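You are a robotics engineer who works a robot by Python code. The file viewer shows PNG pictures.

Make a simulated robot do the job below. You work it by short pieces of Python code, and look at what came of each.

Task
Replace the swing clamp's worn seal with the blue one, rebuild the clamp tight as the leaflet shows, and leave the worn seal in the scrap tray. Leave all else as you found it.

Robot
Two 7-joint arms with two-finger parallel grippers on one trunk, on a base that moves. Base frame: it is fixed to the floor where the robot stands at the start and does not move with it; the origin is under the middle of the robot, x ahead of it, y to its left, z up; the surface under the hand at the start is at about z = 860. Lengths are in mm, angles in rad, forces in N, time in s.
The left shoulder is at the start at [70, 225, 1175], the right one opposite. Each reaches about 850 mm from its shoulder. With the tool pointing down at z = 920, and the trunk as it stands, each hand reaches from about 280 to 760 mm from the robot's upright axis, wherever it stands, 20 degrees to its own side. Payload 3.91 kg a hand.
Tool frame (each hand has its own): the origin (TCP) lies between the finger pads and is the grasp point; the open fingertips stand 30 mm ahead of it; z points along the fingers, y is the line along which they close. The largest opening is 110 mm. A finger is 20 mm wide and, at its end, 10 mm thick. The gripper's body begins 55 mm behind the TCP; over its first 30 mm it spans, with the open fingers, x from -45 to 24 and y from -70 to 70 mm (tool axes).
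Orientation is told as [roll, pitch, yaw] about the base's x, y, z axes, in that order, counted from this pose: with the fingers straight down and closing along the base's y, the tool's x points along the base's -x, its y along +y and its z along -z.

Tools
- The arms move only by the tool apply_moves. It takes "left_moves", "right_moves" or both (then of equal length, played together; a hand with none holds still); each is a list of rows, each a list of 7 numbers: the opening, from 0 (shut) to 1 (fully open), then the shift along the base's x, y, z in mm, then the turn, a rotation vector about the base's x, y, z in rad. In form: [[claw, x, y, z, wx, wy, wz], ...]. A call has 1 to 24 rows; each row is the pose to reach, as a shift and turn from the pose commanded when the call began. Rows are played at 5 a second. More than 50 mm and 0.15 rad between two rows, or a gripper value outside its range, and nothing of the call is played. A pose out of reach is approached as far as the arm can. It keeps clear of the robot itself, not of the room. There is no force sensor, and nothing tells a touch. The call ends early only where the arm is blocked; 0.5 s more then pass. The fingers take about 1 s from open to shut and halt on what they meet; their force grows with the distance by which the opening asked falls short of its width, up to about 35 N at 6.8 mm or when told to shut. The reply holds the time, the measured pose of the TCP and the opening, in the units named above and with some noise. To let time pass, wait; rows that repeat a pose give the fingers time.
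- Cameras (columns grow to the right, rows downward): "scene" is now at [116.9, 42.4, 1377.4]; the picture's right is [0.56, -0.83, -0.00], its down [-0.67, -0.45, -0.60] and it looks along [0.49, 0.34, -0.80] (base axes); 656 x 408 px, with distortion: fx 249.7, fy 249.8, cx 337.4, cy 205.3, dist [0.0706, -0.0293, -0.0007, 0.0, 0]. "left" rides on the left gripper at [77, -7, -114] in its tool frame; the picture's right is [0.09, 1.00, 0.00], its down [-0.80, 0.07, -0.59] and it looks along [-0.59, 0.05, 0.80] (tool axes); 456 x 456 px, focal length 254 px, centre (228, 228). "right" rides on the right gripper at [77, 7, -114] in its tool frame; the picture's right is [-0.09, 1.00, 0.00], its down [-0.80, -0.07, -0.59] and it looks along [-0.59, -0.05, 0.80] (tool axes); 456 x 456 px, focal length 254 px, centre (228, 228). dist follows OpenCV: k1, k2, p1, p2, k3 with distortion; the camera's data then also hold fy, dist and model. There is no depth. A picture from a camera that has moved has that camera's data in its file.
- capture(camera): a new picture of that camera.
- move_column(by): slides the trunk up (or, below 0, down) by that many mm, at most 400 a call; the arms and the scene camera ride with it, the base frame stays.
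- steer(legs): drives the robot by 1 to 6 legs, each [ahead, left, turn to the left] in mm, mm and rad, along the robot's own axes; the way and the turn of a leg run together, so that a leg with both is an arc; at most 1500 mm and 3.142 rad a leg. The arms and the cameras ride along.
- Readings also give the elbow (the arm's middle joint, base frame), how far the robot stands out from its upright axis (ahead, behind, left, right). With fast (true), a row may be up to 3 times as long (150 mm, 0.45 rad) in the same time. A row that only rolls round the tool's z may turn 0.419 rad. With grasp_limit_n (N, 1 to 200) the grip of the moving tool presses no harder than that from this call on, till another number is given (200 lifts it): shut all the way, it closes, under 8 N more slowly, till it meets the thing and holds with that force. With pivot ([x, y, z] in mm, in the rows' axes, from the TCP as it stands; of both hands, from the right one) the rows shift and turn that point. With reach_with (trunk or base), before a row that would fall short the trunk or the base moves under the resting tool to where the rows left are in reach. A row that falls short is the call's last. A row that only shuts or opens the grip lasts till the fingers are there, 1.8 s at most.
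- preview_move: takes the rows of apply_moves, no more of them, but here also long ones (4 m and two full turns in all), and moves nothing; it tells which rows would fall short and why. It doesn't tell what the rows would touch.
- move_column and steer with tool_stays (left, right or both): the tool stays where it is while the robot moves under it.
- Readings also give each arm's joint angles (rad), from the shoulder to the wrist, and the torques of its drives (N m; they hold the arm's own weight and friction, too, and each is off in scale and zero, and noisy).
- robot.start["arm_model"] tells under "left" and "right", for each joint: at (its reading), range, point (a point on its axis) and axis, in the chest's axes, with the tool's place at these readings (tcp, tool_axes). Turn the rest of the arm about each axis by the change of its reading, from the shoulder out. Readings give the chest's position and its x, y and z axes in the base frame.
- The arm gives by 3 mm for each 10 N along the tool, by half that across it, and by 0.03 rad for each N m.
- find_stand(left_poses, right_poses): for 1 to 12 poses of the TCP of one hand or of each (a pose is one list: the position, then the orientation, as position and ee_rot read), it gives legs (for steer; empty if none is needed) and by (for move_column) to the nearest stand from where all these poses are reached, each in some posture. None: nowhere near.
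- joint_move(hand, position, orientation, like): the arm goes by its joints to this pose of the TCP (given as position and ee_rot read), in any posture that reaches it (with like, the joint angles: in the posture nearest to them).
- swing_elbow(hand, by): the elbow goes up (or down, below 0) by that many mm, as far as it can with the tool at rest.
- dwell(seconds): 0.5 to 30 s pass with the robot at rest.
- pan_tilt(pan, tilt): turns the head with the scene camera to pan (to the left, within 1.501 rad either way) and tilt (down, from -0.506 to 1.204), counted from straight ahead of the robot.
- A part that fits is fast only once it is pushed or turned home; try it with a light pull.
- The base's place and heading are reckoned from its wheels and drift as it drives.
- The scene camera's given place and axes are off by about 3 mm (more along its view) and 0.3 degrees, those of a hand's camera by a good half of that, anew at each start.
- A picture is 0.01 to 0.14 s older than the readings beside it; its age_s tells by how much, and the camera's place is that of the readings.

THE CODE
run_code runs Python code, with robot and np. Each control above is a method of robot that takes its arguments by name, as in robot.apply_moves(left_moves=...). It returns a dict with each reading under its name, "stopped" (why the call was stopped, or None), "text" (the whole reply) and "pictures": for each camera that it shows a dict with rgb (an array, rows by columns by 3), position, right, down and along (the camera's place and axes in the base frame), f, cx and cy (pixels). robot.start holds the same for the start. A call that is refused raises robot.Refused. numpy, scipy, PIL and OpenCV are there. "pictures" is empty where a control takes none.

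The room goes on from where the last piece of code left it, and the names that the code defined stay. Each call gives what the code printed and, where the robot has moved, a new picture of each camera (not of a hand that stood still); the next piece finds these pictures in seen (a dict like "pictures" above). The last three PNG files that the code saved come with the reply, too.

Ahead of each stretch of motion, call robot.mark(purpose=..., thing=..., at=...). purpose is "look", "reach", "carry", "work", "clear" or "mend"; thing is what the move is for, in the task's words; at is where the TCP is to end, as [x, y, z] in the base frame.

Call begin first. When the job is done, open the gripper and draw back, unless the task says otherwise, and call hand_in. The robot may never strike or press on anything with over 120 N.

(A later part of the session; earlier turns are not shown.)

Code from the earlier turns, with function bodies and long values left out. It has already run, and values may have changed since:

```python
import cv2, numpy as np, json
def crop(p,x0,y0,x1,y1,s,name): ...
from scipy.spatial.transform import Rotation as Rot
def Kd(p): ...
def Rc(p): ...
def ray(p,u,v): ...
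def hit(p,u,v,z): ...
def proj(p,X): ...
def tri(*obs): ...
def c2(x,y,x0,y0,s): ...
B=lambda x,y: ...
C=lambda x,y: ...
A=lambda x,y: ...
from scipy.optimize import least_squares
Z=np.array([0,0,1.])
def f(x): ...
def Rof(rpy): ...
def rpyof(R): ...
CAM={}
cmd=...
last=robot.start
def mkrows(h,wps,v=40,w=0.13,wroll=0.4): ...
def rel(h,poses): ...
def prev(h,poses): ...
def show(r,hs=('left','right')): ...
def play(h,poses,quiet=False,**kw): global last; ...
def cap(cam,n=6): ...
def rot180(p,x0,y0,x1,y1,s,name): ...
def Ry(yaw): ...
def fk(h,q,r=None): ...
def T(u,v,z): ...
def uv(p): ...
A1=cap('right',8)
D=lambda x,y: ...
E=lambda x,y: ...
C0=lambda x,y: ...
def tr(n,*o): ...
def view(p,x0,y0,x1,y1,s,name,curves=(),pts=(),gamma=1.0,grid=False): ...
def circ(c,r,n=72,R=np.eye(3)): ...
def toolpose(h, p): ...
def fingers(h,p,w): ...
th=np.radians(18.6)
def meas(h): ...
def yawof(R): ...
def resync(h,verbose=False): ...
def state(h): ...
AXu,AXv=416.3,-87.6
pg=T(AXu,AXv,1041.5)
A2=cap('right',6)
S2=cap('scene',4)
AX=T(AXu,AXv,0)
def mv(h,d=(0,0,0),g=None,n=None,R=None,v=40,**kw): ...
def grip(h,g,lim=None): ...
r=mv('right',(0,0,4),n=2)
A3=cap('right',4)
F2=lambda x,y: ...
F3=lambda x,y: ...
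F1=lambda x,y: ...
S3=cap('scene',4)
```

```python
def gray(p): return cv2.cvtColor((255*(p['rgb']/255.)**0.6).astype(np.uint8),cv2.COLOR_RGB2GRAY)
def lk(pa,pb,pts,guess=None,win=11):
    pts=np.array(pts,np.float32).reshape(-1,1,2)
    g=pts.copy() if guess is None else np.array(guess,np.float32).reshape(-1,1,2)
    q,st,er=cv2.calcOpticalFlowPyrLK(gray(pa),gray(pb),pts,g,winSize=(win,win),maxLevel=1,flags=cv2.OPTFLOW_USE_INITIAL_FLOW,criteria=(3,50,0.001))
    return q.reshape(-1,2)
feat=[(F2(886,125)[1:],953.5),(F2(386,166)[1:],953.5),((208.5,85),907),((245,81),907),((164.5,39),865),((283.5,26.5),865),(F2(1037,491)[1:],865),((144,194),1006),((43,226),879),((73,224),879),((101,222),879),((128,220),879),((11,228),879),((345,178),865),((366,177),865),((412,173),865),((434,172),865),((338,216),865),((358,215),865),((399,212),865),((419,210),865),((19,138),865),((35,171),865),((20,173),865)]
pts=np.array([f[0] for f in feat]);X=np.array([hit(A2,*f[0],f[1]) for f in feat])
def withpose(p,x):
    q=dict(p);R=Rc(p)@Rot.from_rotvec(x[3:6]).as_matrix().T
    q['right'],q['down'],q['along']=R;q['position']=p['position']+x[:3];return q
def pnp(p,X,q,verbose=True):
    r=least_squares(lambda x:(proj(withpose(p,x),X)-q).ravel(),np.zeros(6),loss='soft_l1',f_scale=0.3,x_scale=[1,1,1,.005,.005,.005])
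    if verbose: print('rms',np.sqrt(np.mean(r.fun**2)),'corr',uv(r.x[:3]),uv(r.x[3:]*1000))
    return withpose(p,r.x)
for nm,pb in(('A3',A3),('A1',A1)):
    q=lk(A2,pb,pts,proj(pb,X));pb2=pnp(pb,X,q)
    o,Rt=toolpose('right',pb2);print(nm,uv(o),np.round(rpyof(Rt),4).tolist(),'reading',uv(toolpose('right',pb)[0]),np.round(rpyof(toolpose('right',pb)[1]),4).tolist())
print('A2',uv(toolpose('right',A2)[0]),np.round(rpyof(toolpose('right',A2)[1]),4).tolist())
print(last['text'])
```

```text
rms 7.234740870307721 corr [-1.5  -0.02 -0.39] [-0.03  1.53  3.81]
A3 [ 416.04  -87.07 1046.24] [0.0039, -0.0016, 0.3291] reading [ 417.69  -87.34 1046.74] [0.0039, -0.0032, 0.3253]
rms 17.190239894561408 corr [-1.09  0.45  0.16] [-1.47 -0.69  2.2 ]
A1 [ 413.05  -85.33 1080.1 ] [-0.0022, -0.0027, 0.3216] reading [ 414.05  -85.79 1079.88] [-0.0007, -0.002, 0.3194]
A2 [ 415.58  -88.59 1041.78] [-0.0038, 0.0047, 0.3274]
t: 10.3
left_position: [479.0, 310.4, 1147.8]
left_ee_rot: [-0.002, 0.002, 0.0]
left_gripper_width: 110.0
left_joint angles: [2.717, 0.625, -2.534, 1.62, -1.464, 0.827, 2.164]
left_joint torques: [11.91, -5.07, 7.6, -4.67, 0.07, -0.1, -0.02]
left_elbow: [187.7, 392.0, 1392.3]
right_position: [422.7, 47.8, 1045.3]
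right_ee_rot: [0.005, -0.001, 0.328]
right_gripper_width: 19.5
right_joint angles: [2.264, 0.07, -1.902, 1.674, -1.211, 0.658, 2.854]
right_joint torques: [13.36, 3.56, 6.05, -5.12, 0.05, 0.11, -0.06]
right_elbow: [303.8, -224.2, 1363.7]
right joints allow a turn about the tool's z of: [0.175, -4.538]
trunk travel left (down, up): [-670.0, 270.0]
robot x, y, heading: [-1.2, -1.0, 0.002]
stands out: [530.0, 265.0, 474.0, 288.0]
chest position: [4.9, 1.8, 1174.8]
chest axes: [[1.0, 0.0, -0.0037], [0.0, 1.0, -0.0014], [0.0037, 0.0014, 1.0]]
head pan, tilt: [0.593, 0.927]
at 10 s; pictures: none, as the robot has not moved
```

```python
for i in range(5):
    r=robot.dwell(seconds=0.5);last=r
    o,Rt=meas('right');ol,Rl=meas('left')
    print(r['t'],uv(np.array(r['right_position'])),r['right_ee_rot'],'cam',uv(o),np.round(rpyof(Rt),4).tolist(),'fk',uv(fk('right',r['right_joint angles'])[0]),r['right_joint torques'][:4],'| L',r['left_position'],ol)
```

```text
10.8 [ 416.46  -88.16 1044.9 ] [0.005, 0.001, 0.328] cam [ 418.03  -87.39 1046.39] [0.0038, -0.0025, 0.3252] fk [ 412.3   -86.75 1047.49] [13.01, 4.22, 6.39, -4.57] | L [479.5, 310.5, 1147.5] [ 478.68  309.99 1148.18]
11.3 [ 416.46  -88.16 1044.8 ] [0.005, 0.001, 0.328] cam [ 418.02  -87.39 1046.29] [0.0038, -0.0024, 0.3252] fk [ 412.3   -86.75 1047.49] [13.32, 4.16, 6.3, -4.77] | L [479.5, 310.5, 1147.5] [ 478.67  310.   1148.18]
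11.8 [ 416.46  -88.16 1044.9 ] [0.005, 0.001, 0.328] cam [ 417.99  -87.48 1046.39] [0.0038, -0.0024, 0.3252] fk [ 412.3   -86.75 1047.49] [13.35, 4.1, 6.28, -4.96] | L [479.5, 310.5, 1147.5] [ 478.68  309.99 1148.18]
12.3 [ 416.46  -88.16 1044.9 ] [0.005, 0.001, 0.328] cam [ 418.    -87.49 1046.4 ] [0.0038, -0.0026, 0.3252] fk [ 412.3   -86.75 1047.49] [13.33, 3.97, 6.33, -4.97] | L [479.5, 310.5, 1147.5] [ 478.68  310.   1148.18]
12.8 [ 416.46  -88.16 1044.9 ] [0.005, 0.001, 0.328] cam [ 418.    -87.49 1046.4 ] [0.0038, -0.0026, 0.3252] fk [ 412.3   -86.75 1047.49] [13.33, 4.07, 6.3, -4.85] | L [479.5, 310.5, 1147.5] [ 478.68  310.   1148.18]
at 13 s; pictures: scene
```

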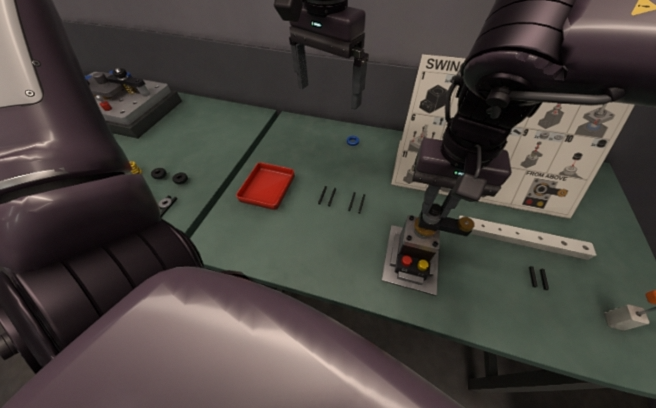

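```python
def state(h):
    o,Rt=meas(h);pr=np.array(last[h+'_position'])
    print(h,'cmd',uv(cmd[h]['p']),'read-cmd',uv(pr-cmd[h]['p']),'cam-cmd',uv(o-cmd[h]['p']),'rerr',np.round(Rot.from_matrix(Rof(last[h+'_ee_rot'])@cmd[h]['R'].T).as_rotvec(),3).tolist(),np.round(Rot.from_matrix(Rt@cmd[h]['R'].T).as_rotvec(),3).tolist(),'w',last[h+'_gripper_width'],'\n     tq',last[h+'_joint torques'],'q',last[h+'_joint angles'])
    return o,Rt
robot.mark(purpose='work',thing='black cap',at=T(416,-87,1050.5).tolist())
r=mv('right',(0,0,5),n=2);state('right')
A4=cap('right',4)
view(A4,150,110,310,270,8,'a.png',gamma=0.55)
```

```text
right cmd [ 416.6  -86.3 1050.5] read-cmd [-1.5  -2.78 -1.5 ] cam-cmd [-1.1  -1.26  1.73] rerr [0.004, 0.003, 0.003] [0.006, 0.001, 0.003] w 19.5 
     tq [13.66, 4.62, 6.34, -4.62, -0.01, 0.04, 0.04] q [2.272, 0.072, -1.899, 1.67, -1.218, 0.668, 2.847]
at 14 s; pictures: scene, right, a.png
```

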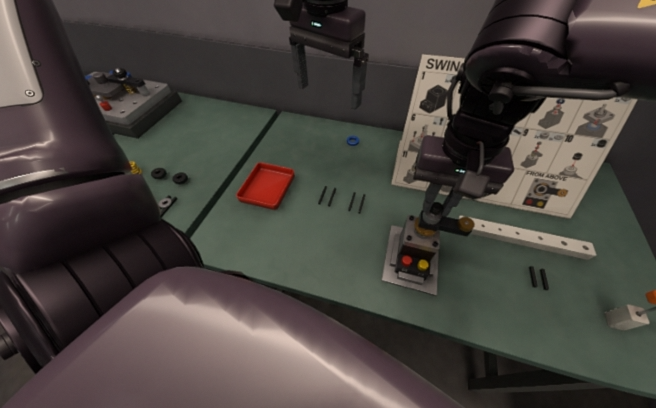

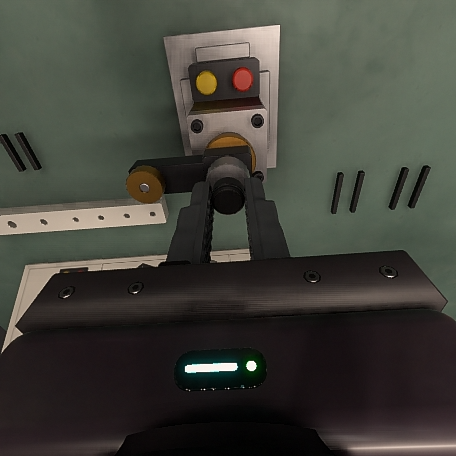

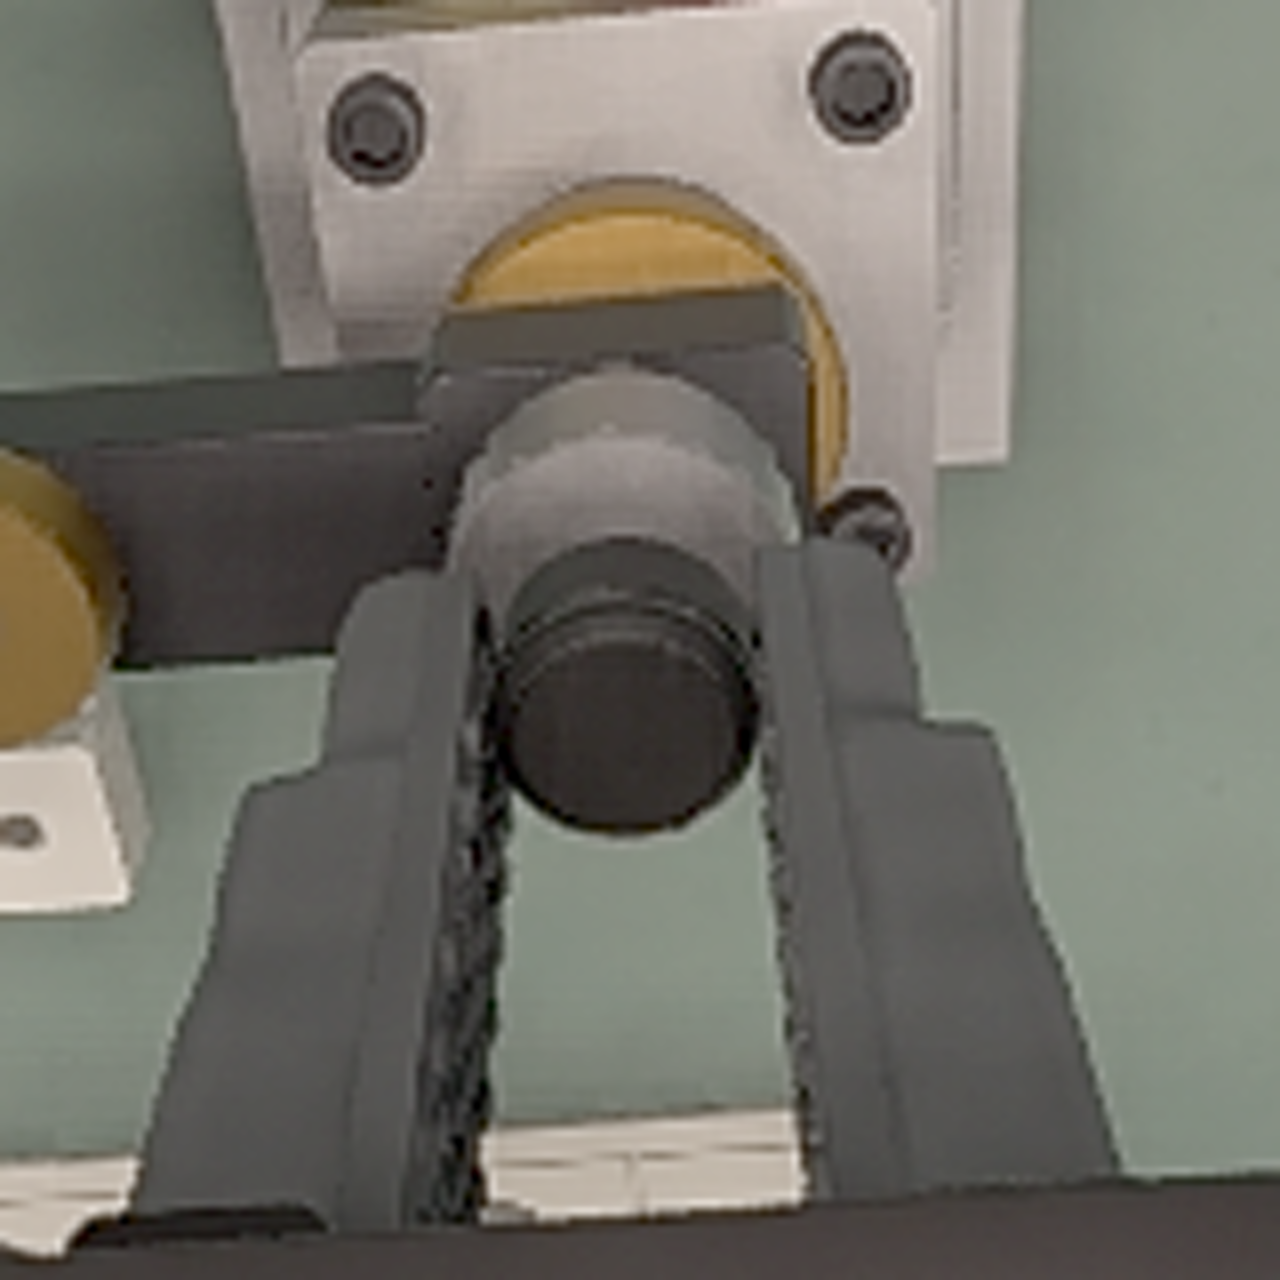

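```python
def flow(h,p1,R1=None,up=0,down=0,g=None,lift=25,v=45,w=0.14,vup=12,vdown=12,gspan=(0,1),start=None):
    """straight rise, a smooth arch, straight descent"""
    c=start or cmd[h];p0=c['p'].copy();Ra=c['R'];g0=c['g'];p1=np.array(p1,float)
    R1=Ra if R1 is None else R1;g1=g0 if g is None else g
    out=[]
    if up>0:
        n=int(np.ceil(up/vup));out+=[(p0+Z*up*(i+1)/n,Ra,g0) for i in range(n)]
    a=p0+Z*up;b=p1+Z*down
    top=max(a[2],b[2]);la=lift if np.isscalar(lift) else lift[0];lb=lift if np.isscalar(lift) else lift[1]
    c1=a.copy();c1[2]=top+la;c2_=b.copy();c2_[2]=top+lb
    s=np.linspace(0,1,400)[:,None]
    Bz=(1-s)**3*a+3*(1-s)**2*s*c1+3*(1-s)*s**2*c2_+s**3*b
    sl=np.r_[0,np.cumsum(np.linalg.norm(np.diff(Bz,axis=0),axis=1))]
    rv=R1 if np.ndim(R1)==1 else Rot.from_matrix(R1@Ra.T).as_rotvec()
    n=max(2,int(np.ceil(1.25*max(sl[-1]/v,np.linalg.norm(rv)/w))))
    for i in range(1,n+1):
        t=i/n;e=t-0.24*np.sin(2*np.pi*t)/(2*np.pi)
        p=np.array([np.interp(e*sl[-1],sl,Bz[:,k]) for k in range(3)])
        gg=g0 if t<=gspan[0] else g1
        out.append((p,Rot.from_rotvec(rv*e).as_matrix()@Ra,gg))
    Re=out[-1][1]
    if down>0:
        n=int(np.ceil(down/vdown));out+=[(b-Z*down*(i+1)/n,Re,g1) for i in range(n)]
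    return out
CAP=T(335,-215,0)
poses=flow('right',CAP+Z*900,up=18,down=15,lift=10)
print(np.array([uv(p[0]) for p in poses]));r=prev('right',poses)
robot.mark(purpose='carry',thing='black cap',at=(CAP+Z*893).tolist())
r=play('right',poses,quiet=True);state('right')
A5=cap('right',4);S5=cap('scene',4)
view(A5,150,110,310,270,8,'a.png',gamma=0.55)
view(S5,395,175,555,335,7,'b.png',gamma=0.6)
```

```text
[[ 416.6   -86.3  1059.5 ]
 [ 416.6   -86.3  1068.5 ]
 [ 402.06 -109.24 1071.41]
 [ 384.44 -137.02 1063.74]
 [ 365.19 -167.38 1044.64]
 [ 349.01 -192.9  1012.99]
 [ 339.64 -207.68  976.23]
 [ 335.88 -213.62  943.17]
 [ 335.   -215.    915.  ]
 [ 335.   -215.    907.5 ]
 [ 335.   -215.    900.  ]]
every row is in reach
right cmd [ 335. -215.  900.] read-cmd [-0.68 -0.65  1.4 ] cam-cmd [ 1.41 -0.47  2.01] rerr [0.0, 0.005, 0.003] [0.004, 0.006, 0.003] w 19.5 
     tq [13.48, -0.23, 6.7, -1.55, 0.07, 0.1, 0.04] q [2.037, 0.501, -2.114, 2.11, -1.103, 0.199, 2.787]
at 16 s; pictures: scene, right, a.png, b.png
```

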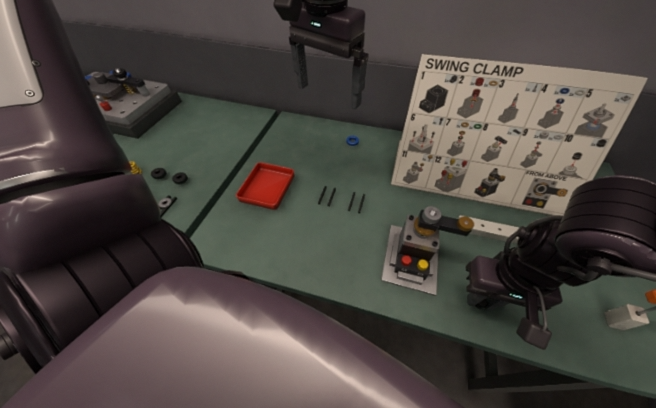

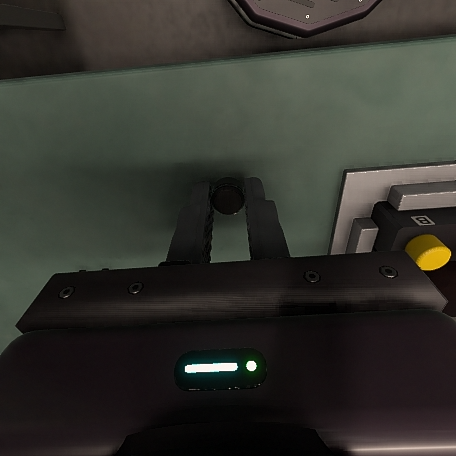

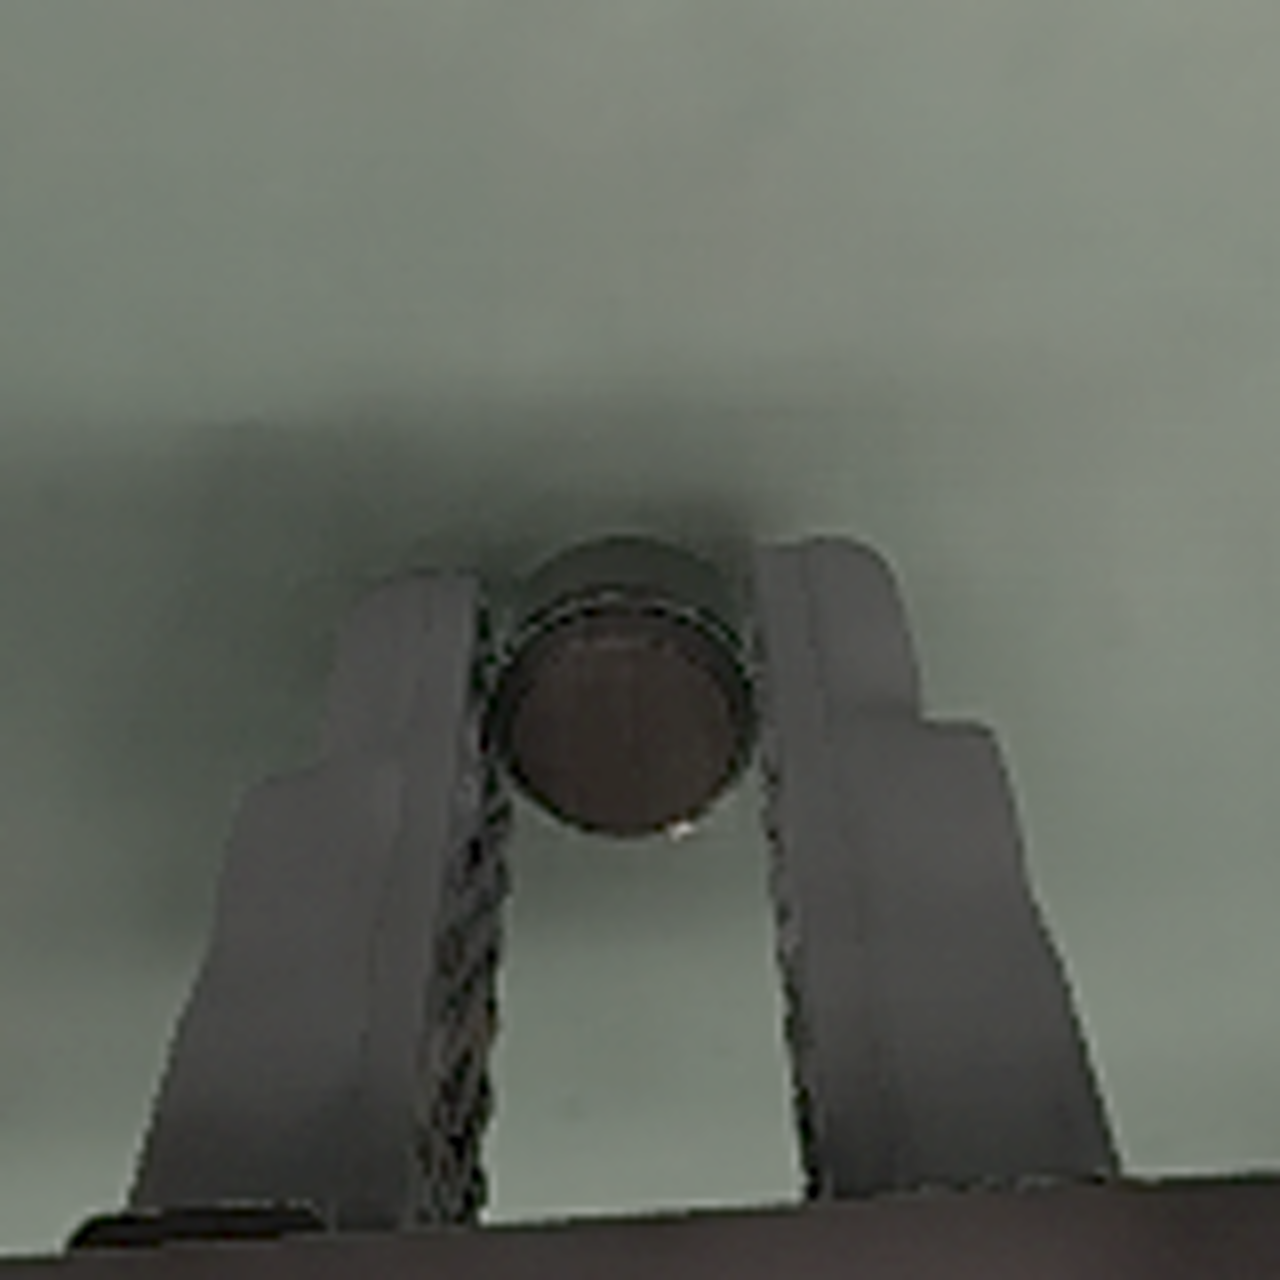

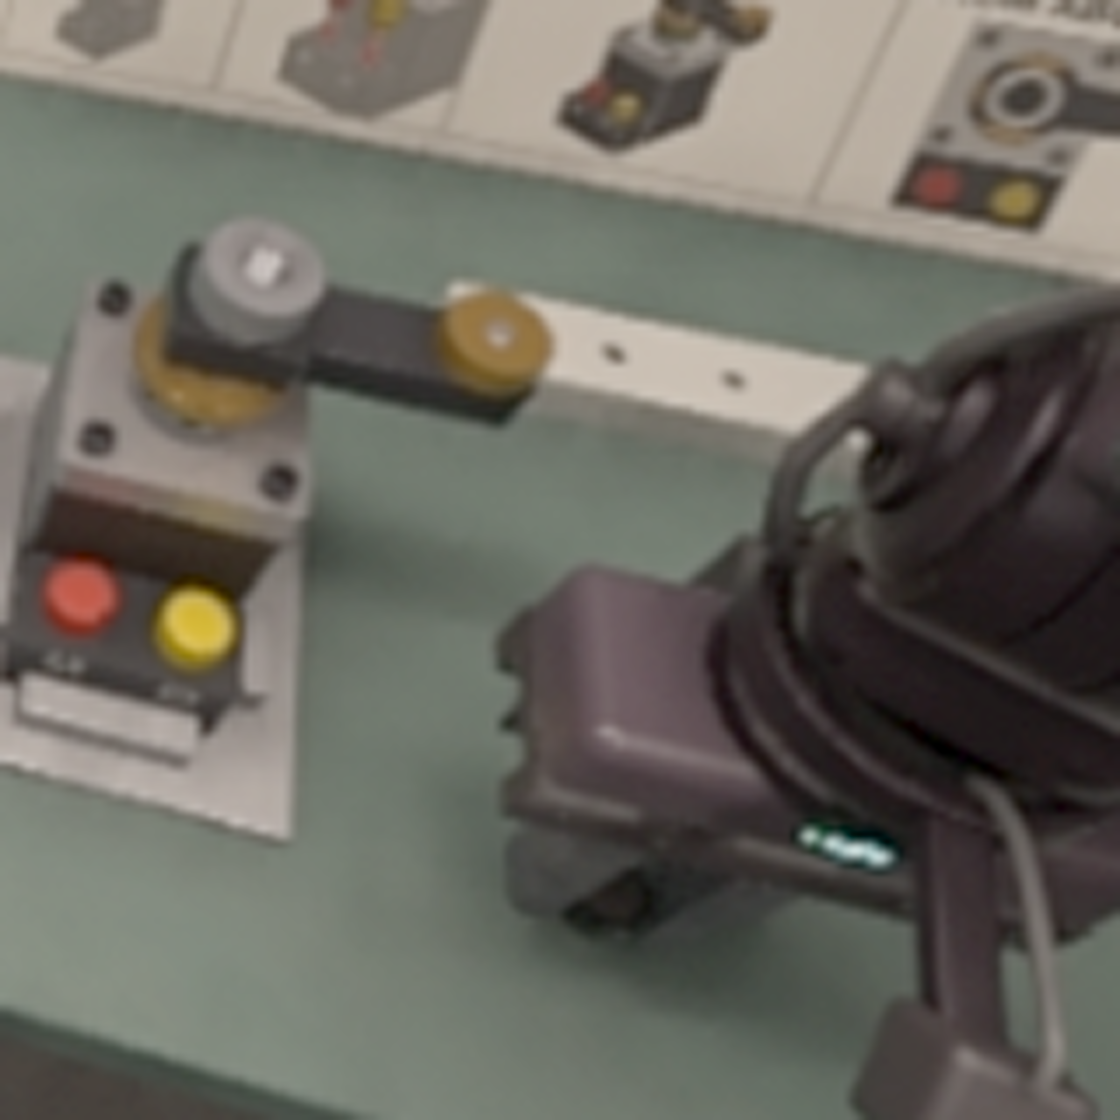

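```python
r=mv('right',(0,0,-7.5),n=2);state('right')
A6=cap('right',4)
print(uv(hit(A5,343.5,170,865)),uv(hit(A6,343.5,170,865)))
view(A5,180,130,456,280,5,'a.png',gamma=0.55);view(A6,180,130,456,280,5,'b.png',gamma=0.55)
```

```text
right cmd [ 335.  -215.   892.5] read-cmd [-0.3  -2.04  0.1 ] cam-cmd [ 0.21 -0.18  0.95] rerr [0.0, 0.005, 0.003] [0.001, 0.004, 0.004] w 19.5 
     tq [13.41, 0.41, 6.85, -1.39, 0.02, 0.05, 0.02] q [2.018, 0.496, -2.124, 2.103, -1.094, 0.18, 2.784]
[ 330.49 -142.28  865.  ] [ 325.19 -146.04  865.  ]
at 17 s; pictures: scene, right, a.png, b.png
```

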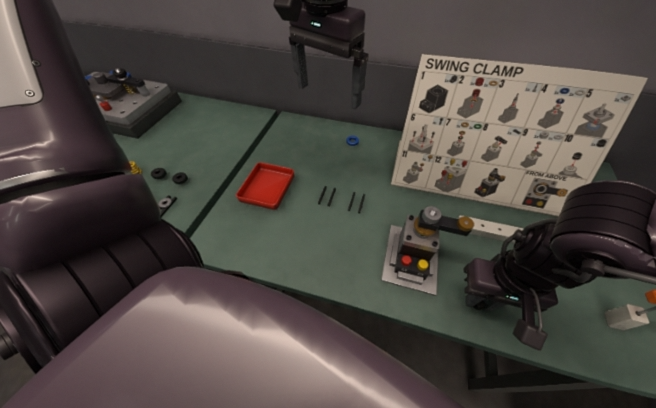

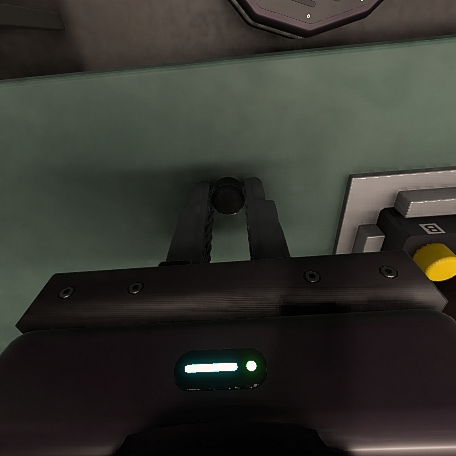

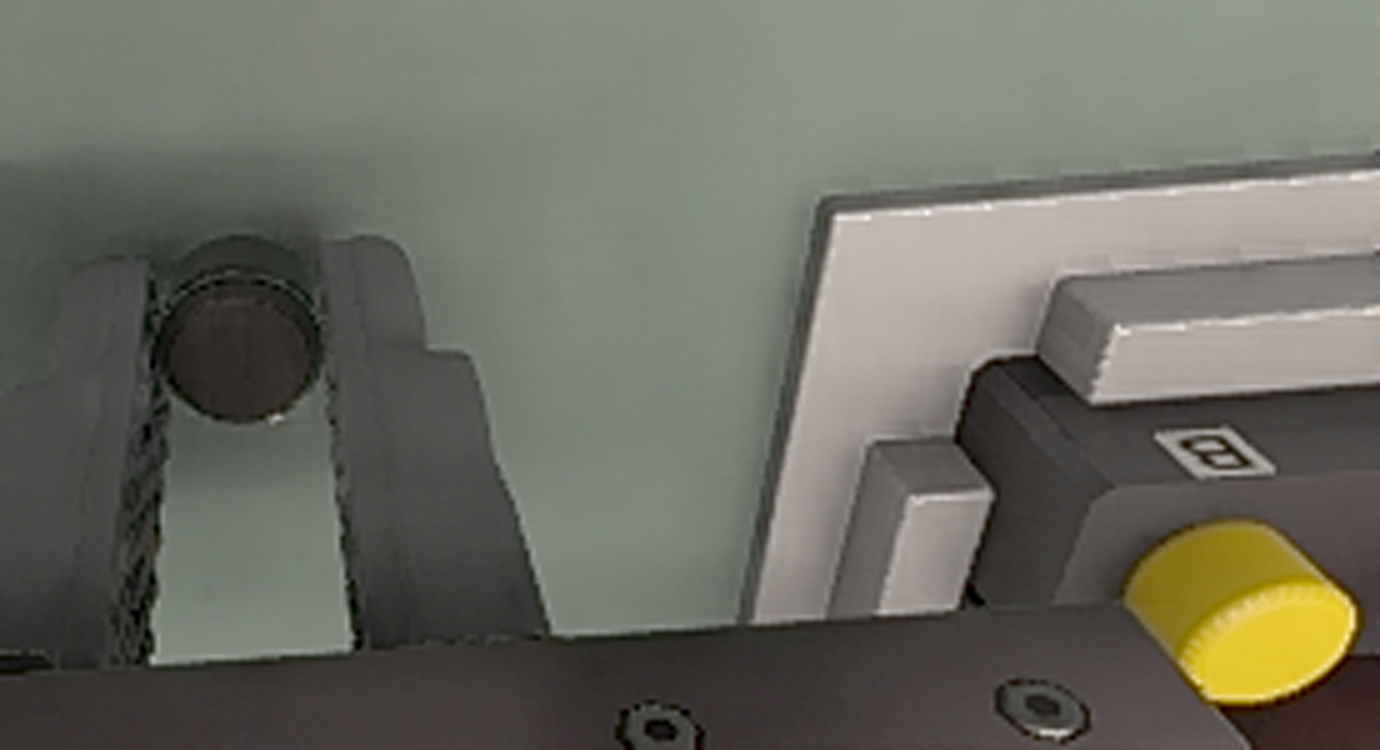

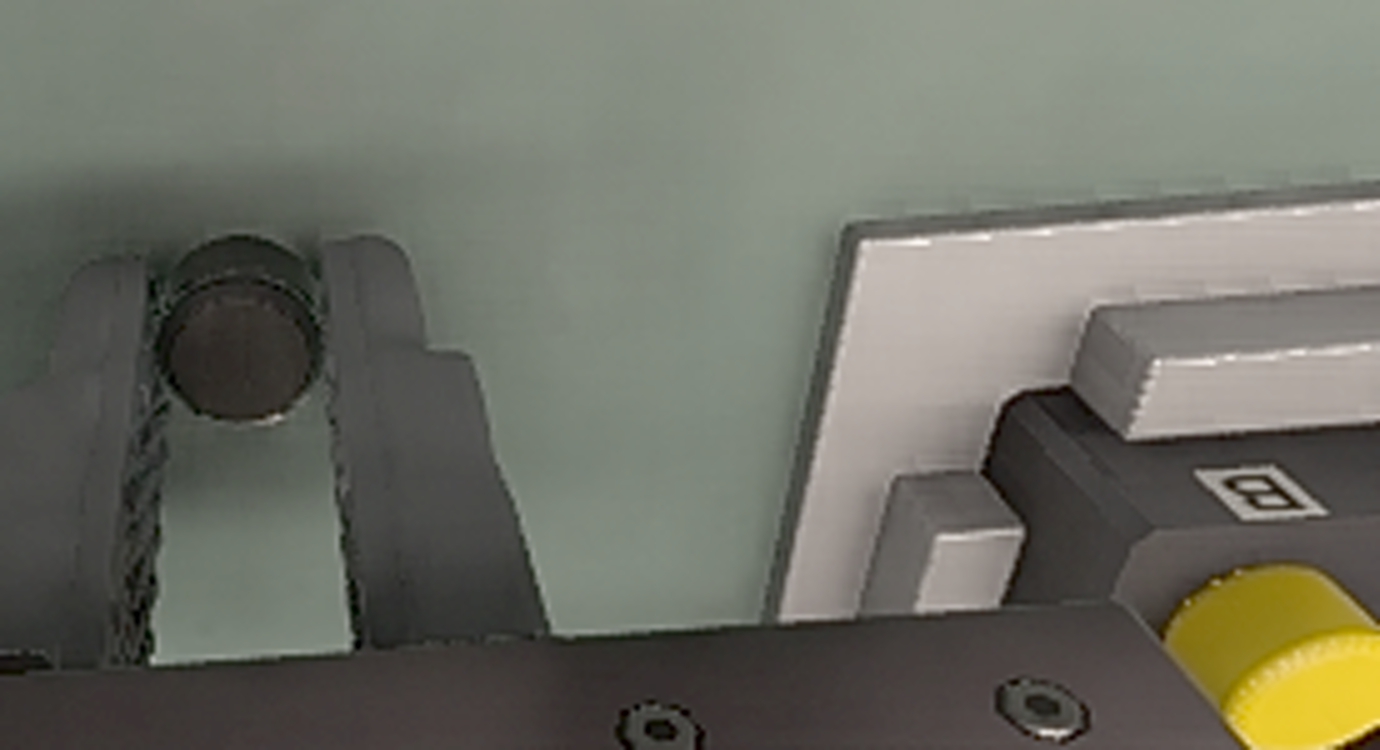

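```python
G5=lambda x,y:(A5,*c2(x,y,180,130,5));G6=lambda x,y:(A6,*c2(x,y,180,130,5))
Xc=tr('plateFR',G5(833,214),G6(860,241),D(342,207),(A2,164.5,39))
for z in(858,859,860,861,862): print(z,uv(hit(*G5(818,200),z)),uv(hit(*G6(845,227),z)))
# cap in the tool frame
def intool(h,u_,v_,zt):
    t,Rct=CAM[h];d=Rct.T@np.array([(u_-228)/254.2,(v_-228)/254.2,1]);return t+d*(zt-t[2])/d[2]
for zt in(30,31,32,33,34): print(zt,intool('right',*c2(628,535,150,110,8),zt))
for zt in(15,16,17,18,19): print(zt,intool('right',*c2(628,835,150,110,8),zt),intool('right',*c2(628,622,150,110,8),zt),intool('right',*c2(495,715,150,110,8),zt),intool('right',*c2(758,715,150,110,8),zt))
```

```text
plateFR [ 331.26 -141.25  866.46] [358.91 -29.46 866.46] [-0.4 -0.4 -1.   2.   0.3 -0.8  0.2 -0.3]
858 [ 333.46 -139.37  858.  ] [ 332.15 -139.06  858.  ]
859 [ 333.   -139.82  859.  ] [ 331.66 -139.53  859.  ]
860 [ 332.53 -140.27  860.  ] [ 331.17 -140.01  860.  ]
861 [ 332.07 -140.72  861.  ] [ 330.67 -140.48  861.  ]
862 [ 331.6  -141.17  862.  ] [ 330.18 -140.96  862.  ]
30 [10.69  0.27 30.  ]
31 [10.23  0.23 31.  ]
32 [ 9.77  0.19 32.  ]
33 [ 9.31  0.15 33.  ]
34 [ 8.85  0.1  34.  ]
15 [-6.75 -1.26 15.  ] [11.05  0.3  15.  ] [ 4.43 -9.96 15.  ] [ 2.76  9.03 15.  ]
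16 [-7.4  -1.32 16.  ] [10.53  0.26 16.  ] [  3.87 -10.08  16.  ] [ 2.19  9.05 16.  ]
17 [-8.05 -1.38 17.  ] [10.02  0.21 17.  ] [  3.3 -10.2  17. ] [ 1.61  9.08 17.  ]
18 [-8.7  -1.43 18.  ] [ 9.51  0.17 18.  ] [  2.74 -10.33  18.  ] [ 1.03  9.1  18.  ]
19 [-9.35 -1.49 19.  ] [ 8.99  0.12 19.  ] [  2.17 -10.45  19.  ] [ 0.45  9.12 19.  ]
at 17 s; pictures: none, as the robot has not moved
```

```python
r=mv('right',(0,0,-1.5),n=1);state('right')
A7=cap('right',3)
pp=[G6(860,241)[1:],G6(1157,360)[1:],G6(935,535)[1:],G6(1260,492)[1:],(228,196)]
print('shift',lk(A6,A7,pp)-np.array(pp),'prev 7.5mm',np.array(G6(860,241)[1:])-G5(833,214)[1:])
robot.mark(purpose='clear',thing='black cap',at=(CAP+Z*891).tolist())
r=grip('right',0.42);state('right')
A8=cap('right',3);print('shift',lk(A7,A8,pp)-np.array(pp))
CAPz=891.0
AXu,AXv=416.3,-86.8
pa=T(AXu,AXv,1062)
robot.mark(purpose='reach',thing='knurled nut',at=pa.tolist())
poses=flow('right',pa,up=24,down=0,lift=(25,25),R1=Ry(th))
print(np.array([uv(p[0]) for p in poses]))
r=play('right',poses,quiet=True);state('right')
A9=cap('right',6)
view(A9,150,90,310,250,8,'a.png',gamma=0.55)
view(A8,150,110,310,270,6,'b.png',gamma=0.55)
```

```text
right cmd [ 335. -215.  891.] read-cmd [-0.65 -2.14  0.  ] cam-cmd [ 1.24 -2.    2.5 ] rerr [0.0, 0.005, 0.003] [0.003, 0.004, 0.003] w 19.5 
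     tq [12.67, 0.31, 6.64, -1.41, 0.16, -0.04, 0.04] q [2.016, 0.497, -2.124, 2.105, -1.093, 0.176, 2.782]
shift [[  1.06   1.32]
 [  1.39   1.63]
 [  1.04   1.53]
 [  1.3    1.52]
 [ 11.42 -11.63]] prev 7.5mm [5.4 5.4]
right cmd [ 335. -215.  891.] read-cmd [-0.46 -2.2  -0.2 ] cam-cmd [ 1.52 -2.06  2.31] rerr [0.001, 0.008, 0.002] [0.002, 0.005, 0.003] w 46.3 
     tq [13.51, 0.3, 6.78, -1.67, 0.0, 0.06, 0.01] q [2.014, 0.496, -2.124, 2.101, -1.093, 0.178, 2.782]
shift [[  0.51   0.11]
 [  0.35   0.11]
 [  0.23   0.07]
 [  0.65   0.22]
 [-60.77  67.62]]
[[ 335.   -215.    903.  ]
 [ 335.   -215.    915.  ]
 [ 335.62 -214.01  940.22]
 [ 338.15 -210.02  969.15]
 [ 344.32 -200.3  1002.24]
 [ 355.9  -182.05 1034.74]
 [ 372.24 -156.28 1059.05]
 [ 389.74 -128.68 1071.5 ]
 [ 405.35 -104.06 1073.5 ]
 [ 416.3   -86.8  1062.  ]]
right cmd [ 416.3  -86.8 1062. ] read-cmd [ 1.62 -3.01 -1.2 ] cam-cmd [ 3.17 -1.71 -0.8 ] rerr [-0.002, 0.008, 0.002] [0.001, 0.006, 0.004] w 46.3 
     tq [13.13, 4.77, 6.22, -4.71, 0.12, -0.02, 0.01] q [2.29, 0.065, -1.897, 1.644, -1.237, 0.702, 2.822]
at 21 s; pictures: scene, right, a.png, b.png
```

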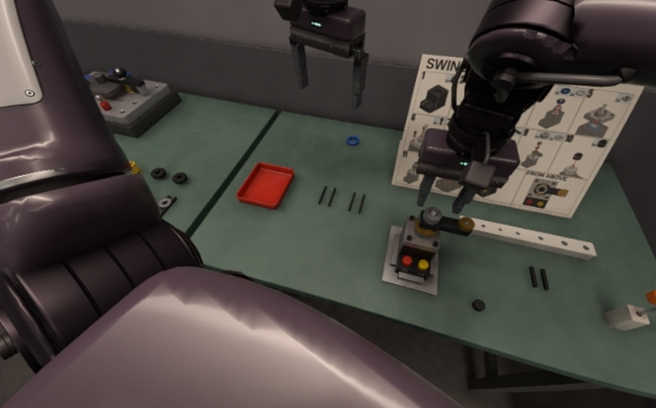

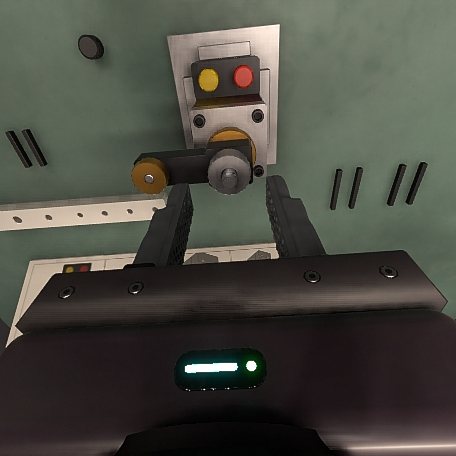

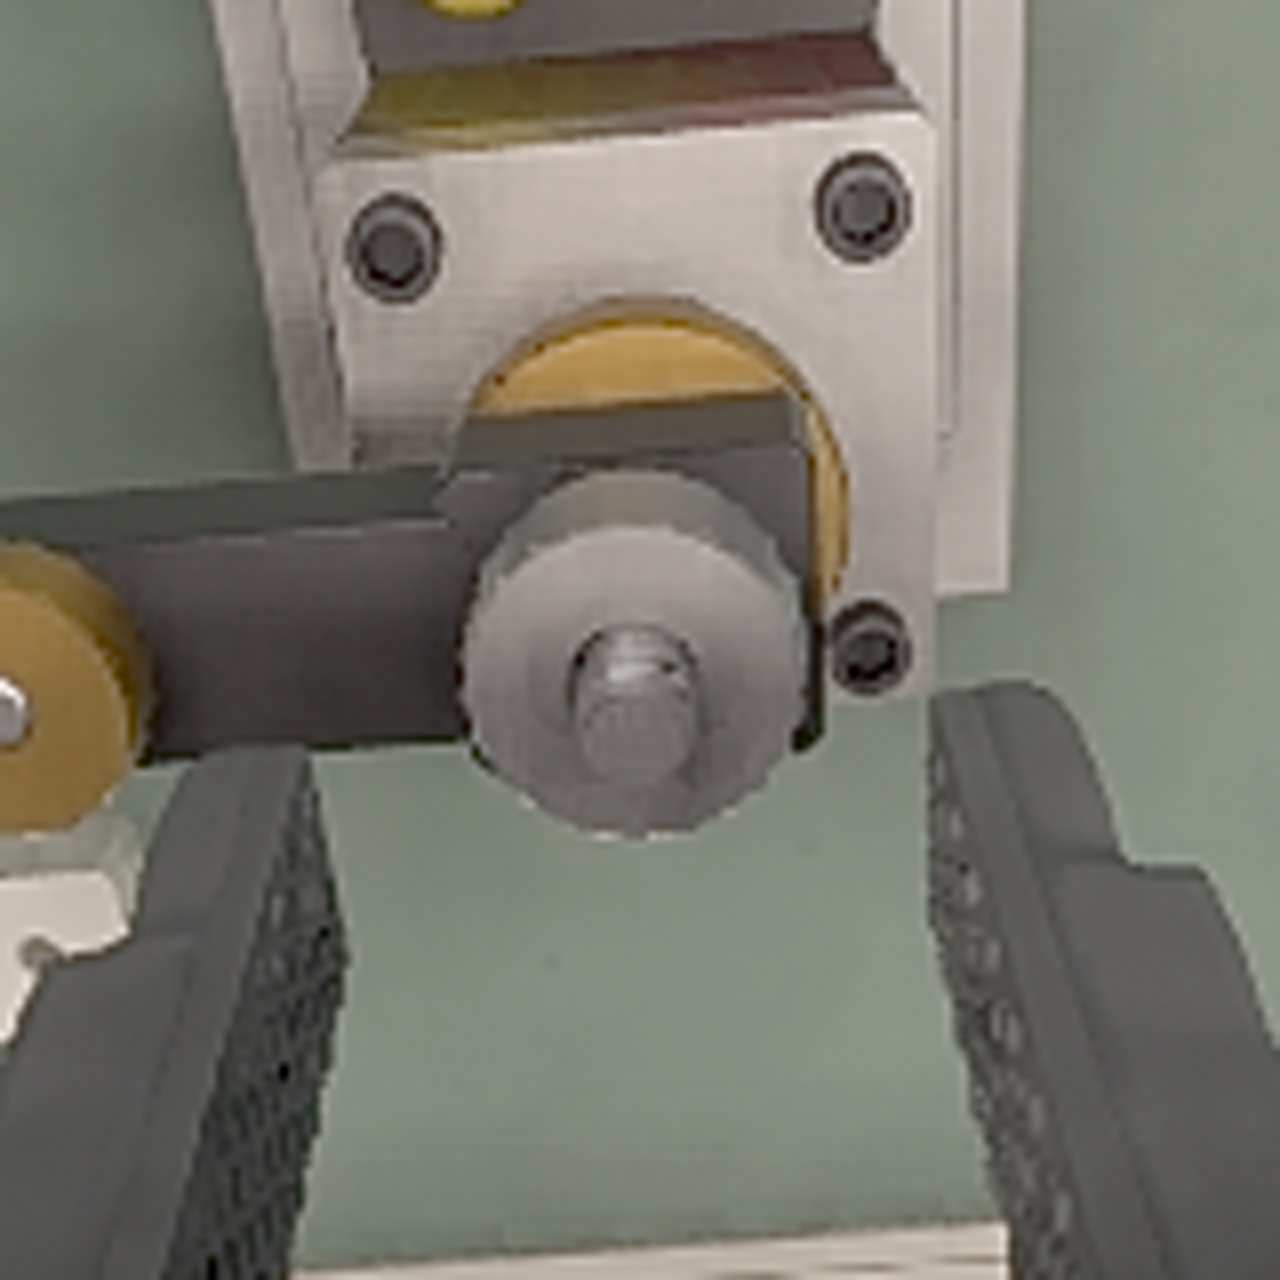

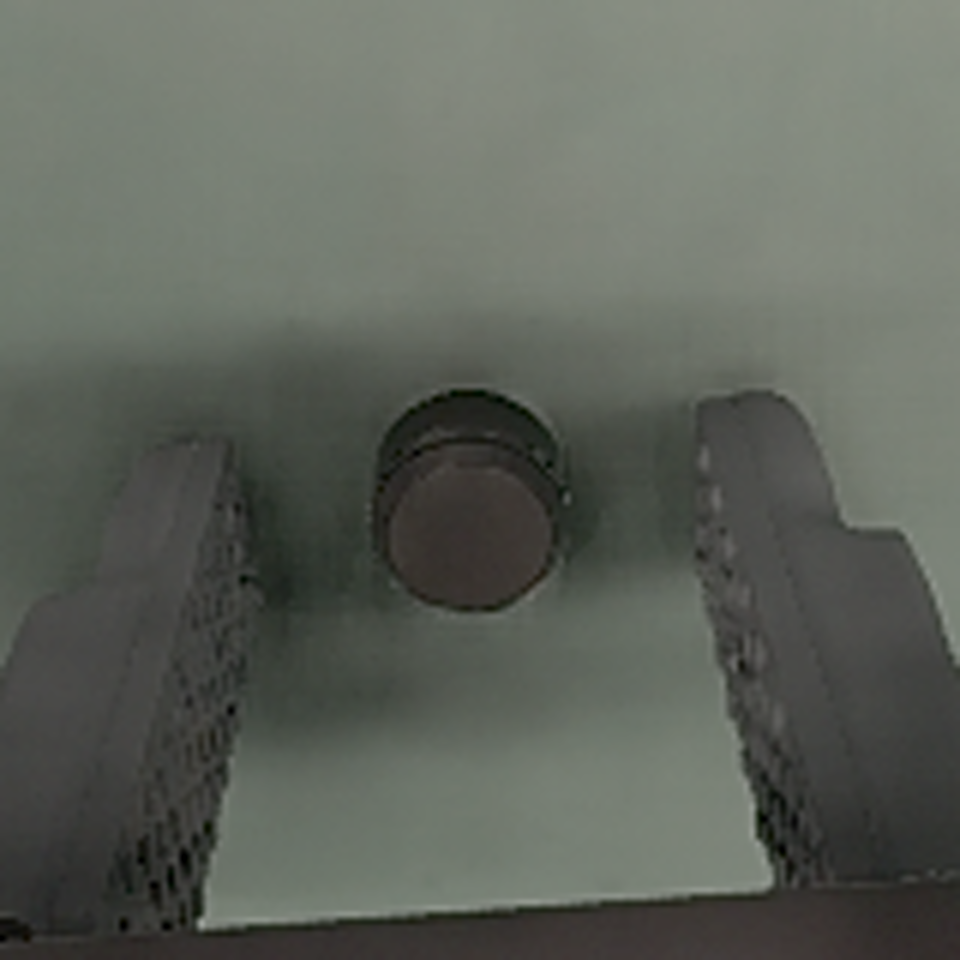

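```python
view(A9,150,10,310,170,8,'a.png',gamma=0.6)
view(A9,0,110,180,250,7,'b.png',gamma=0.6)
view(A9,300,140,456,260,7,'c.png',gamma=0.6)
```

```text
at 21 s; pictures: a.png, b.png, c.png
```

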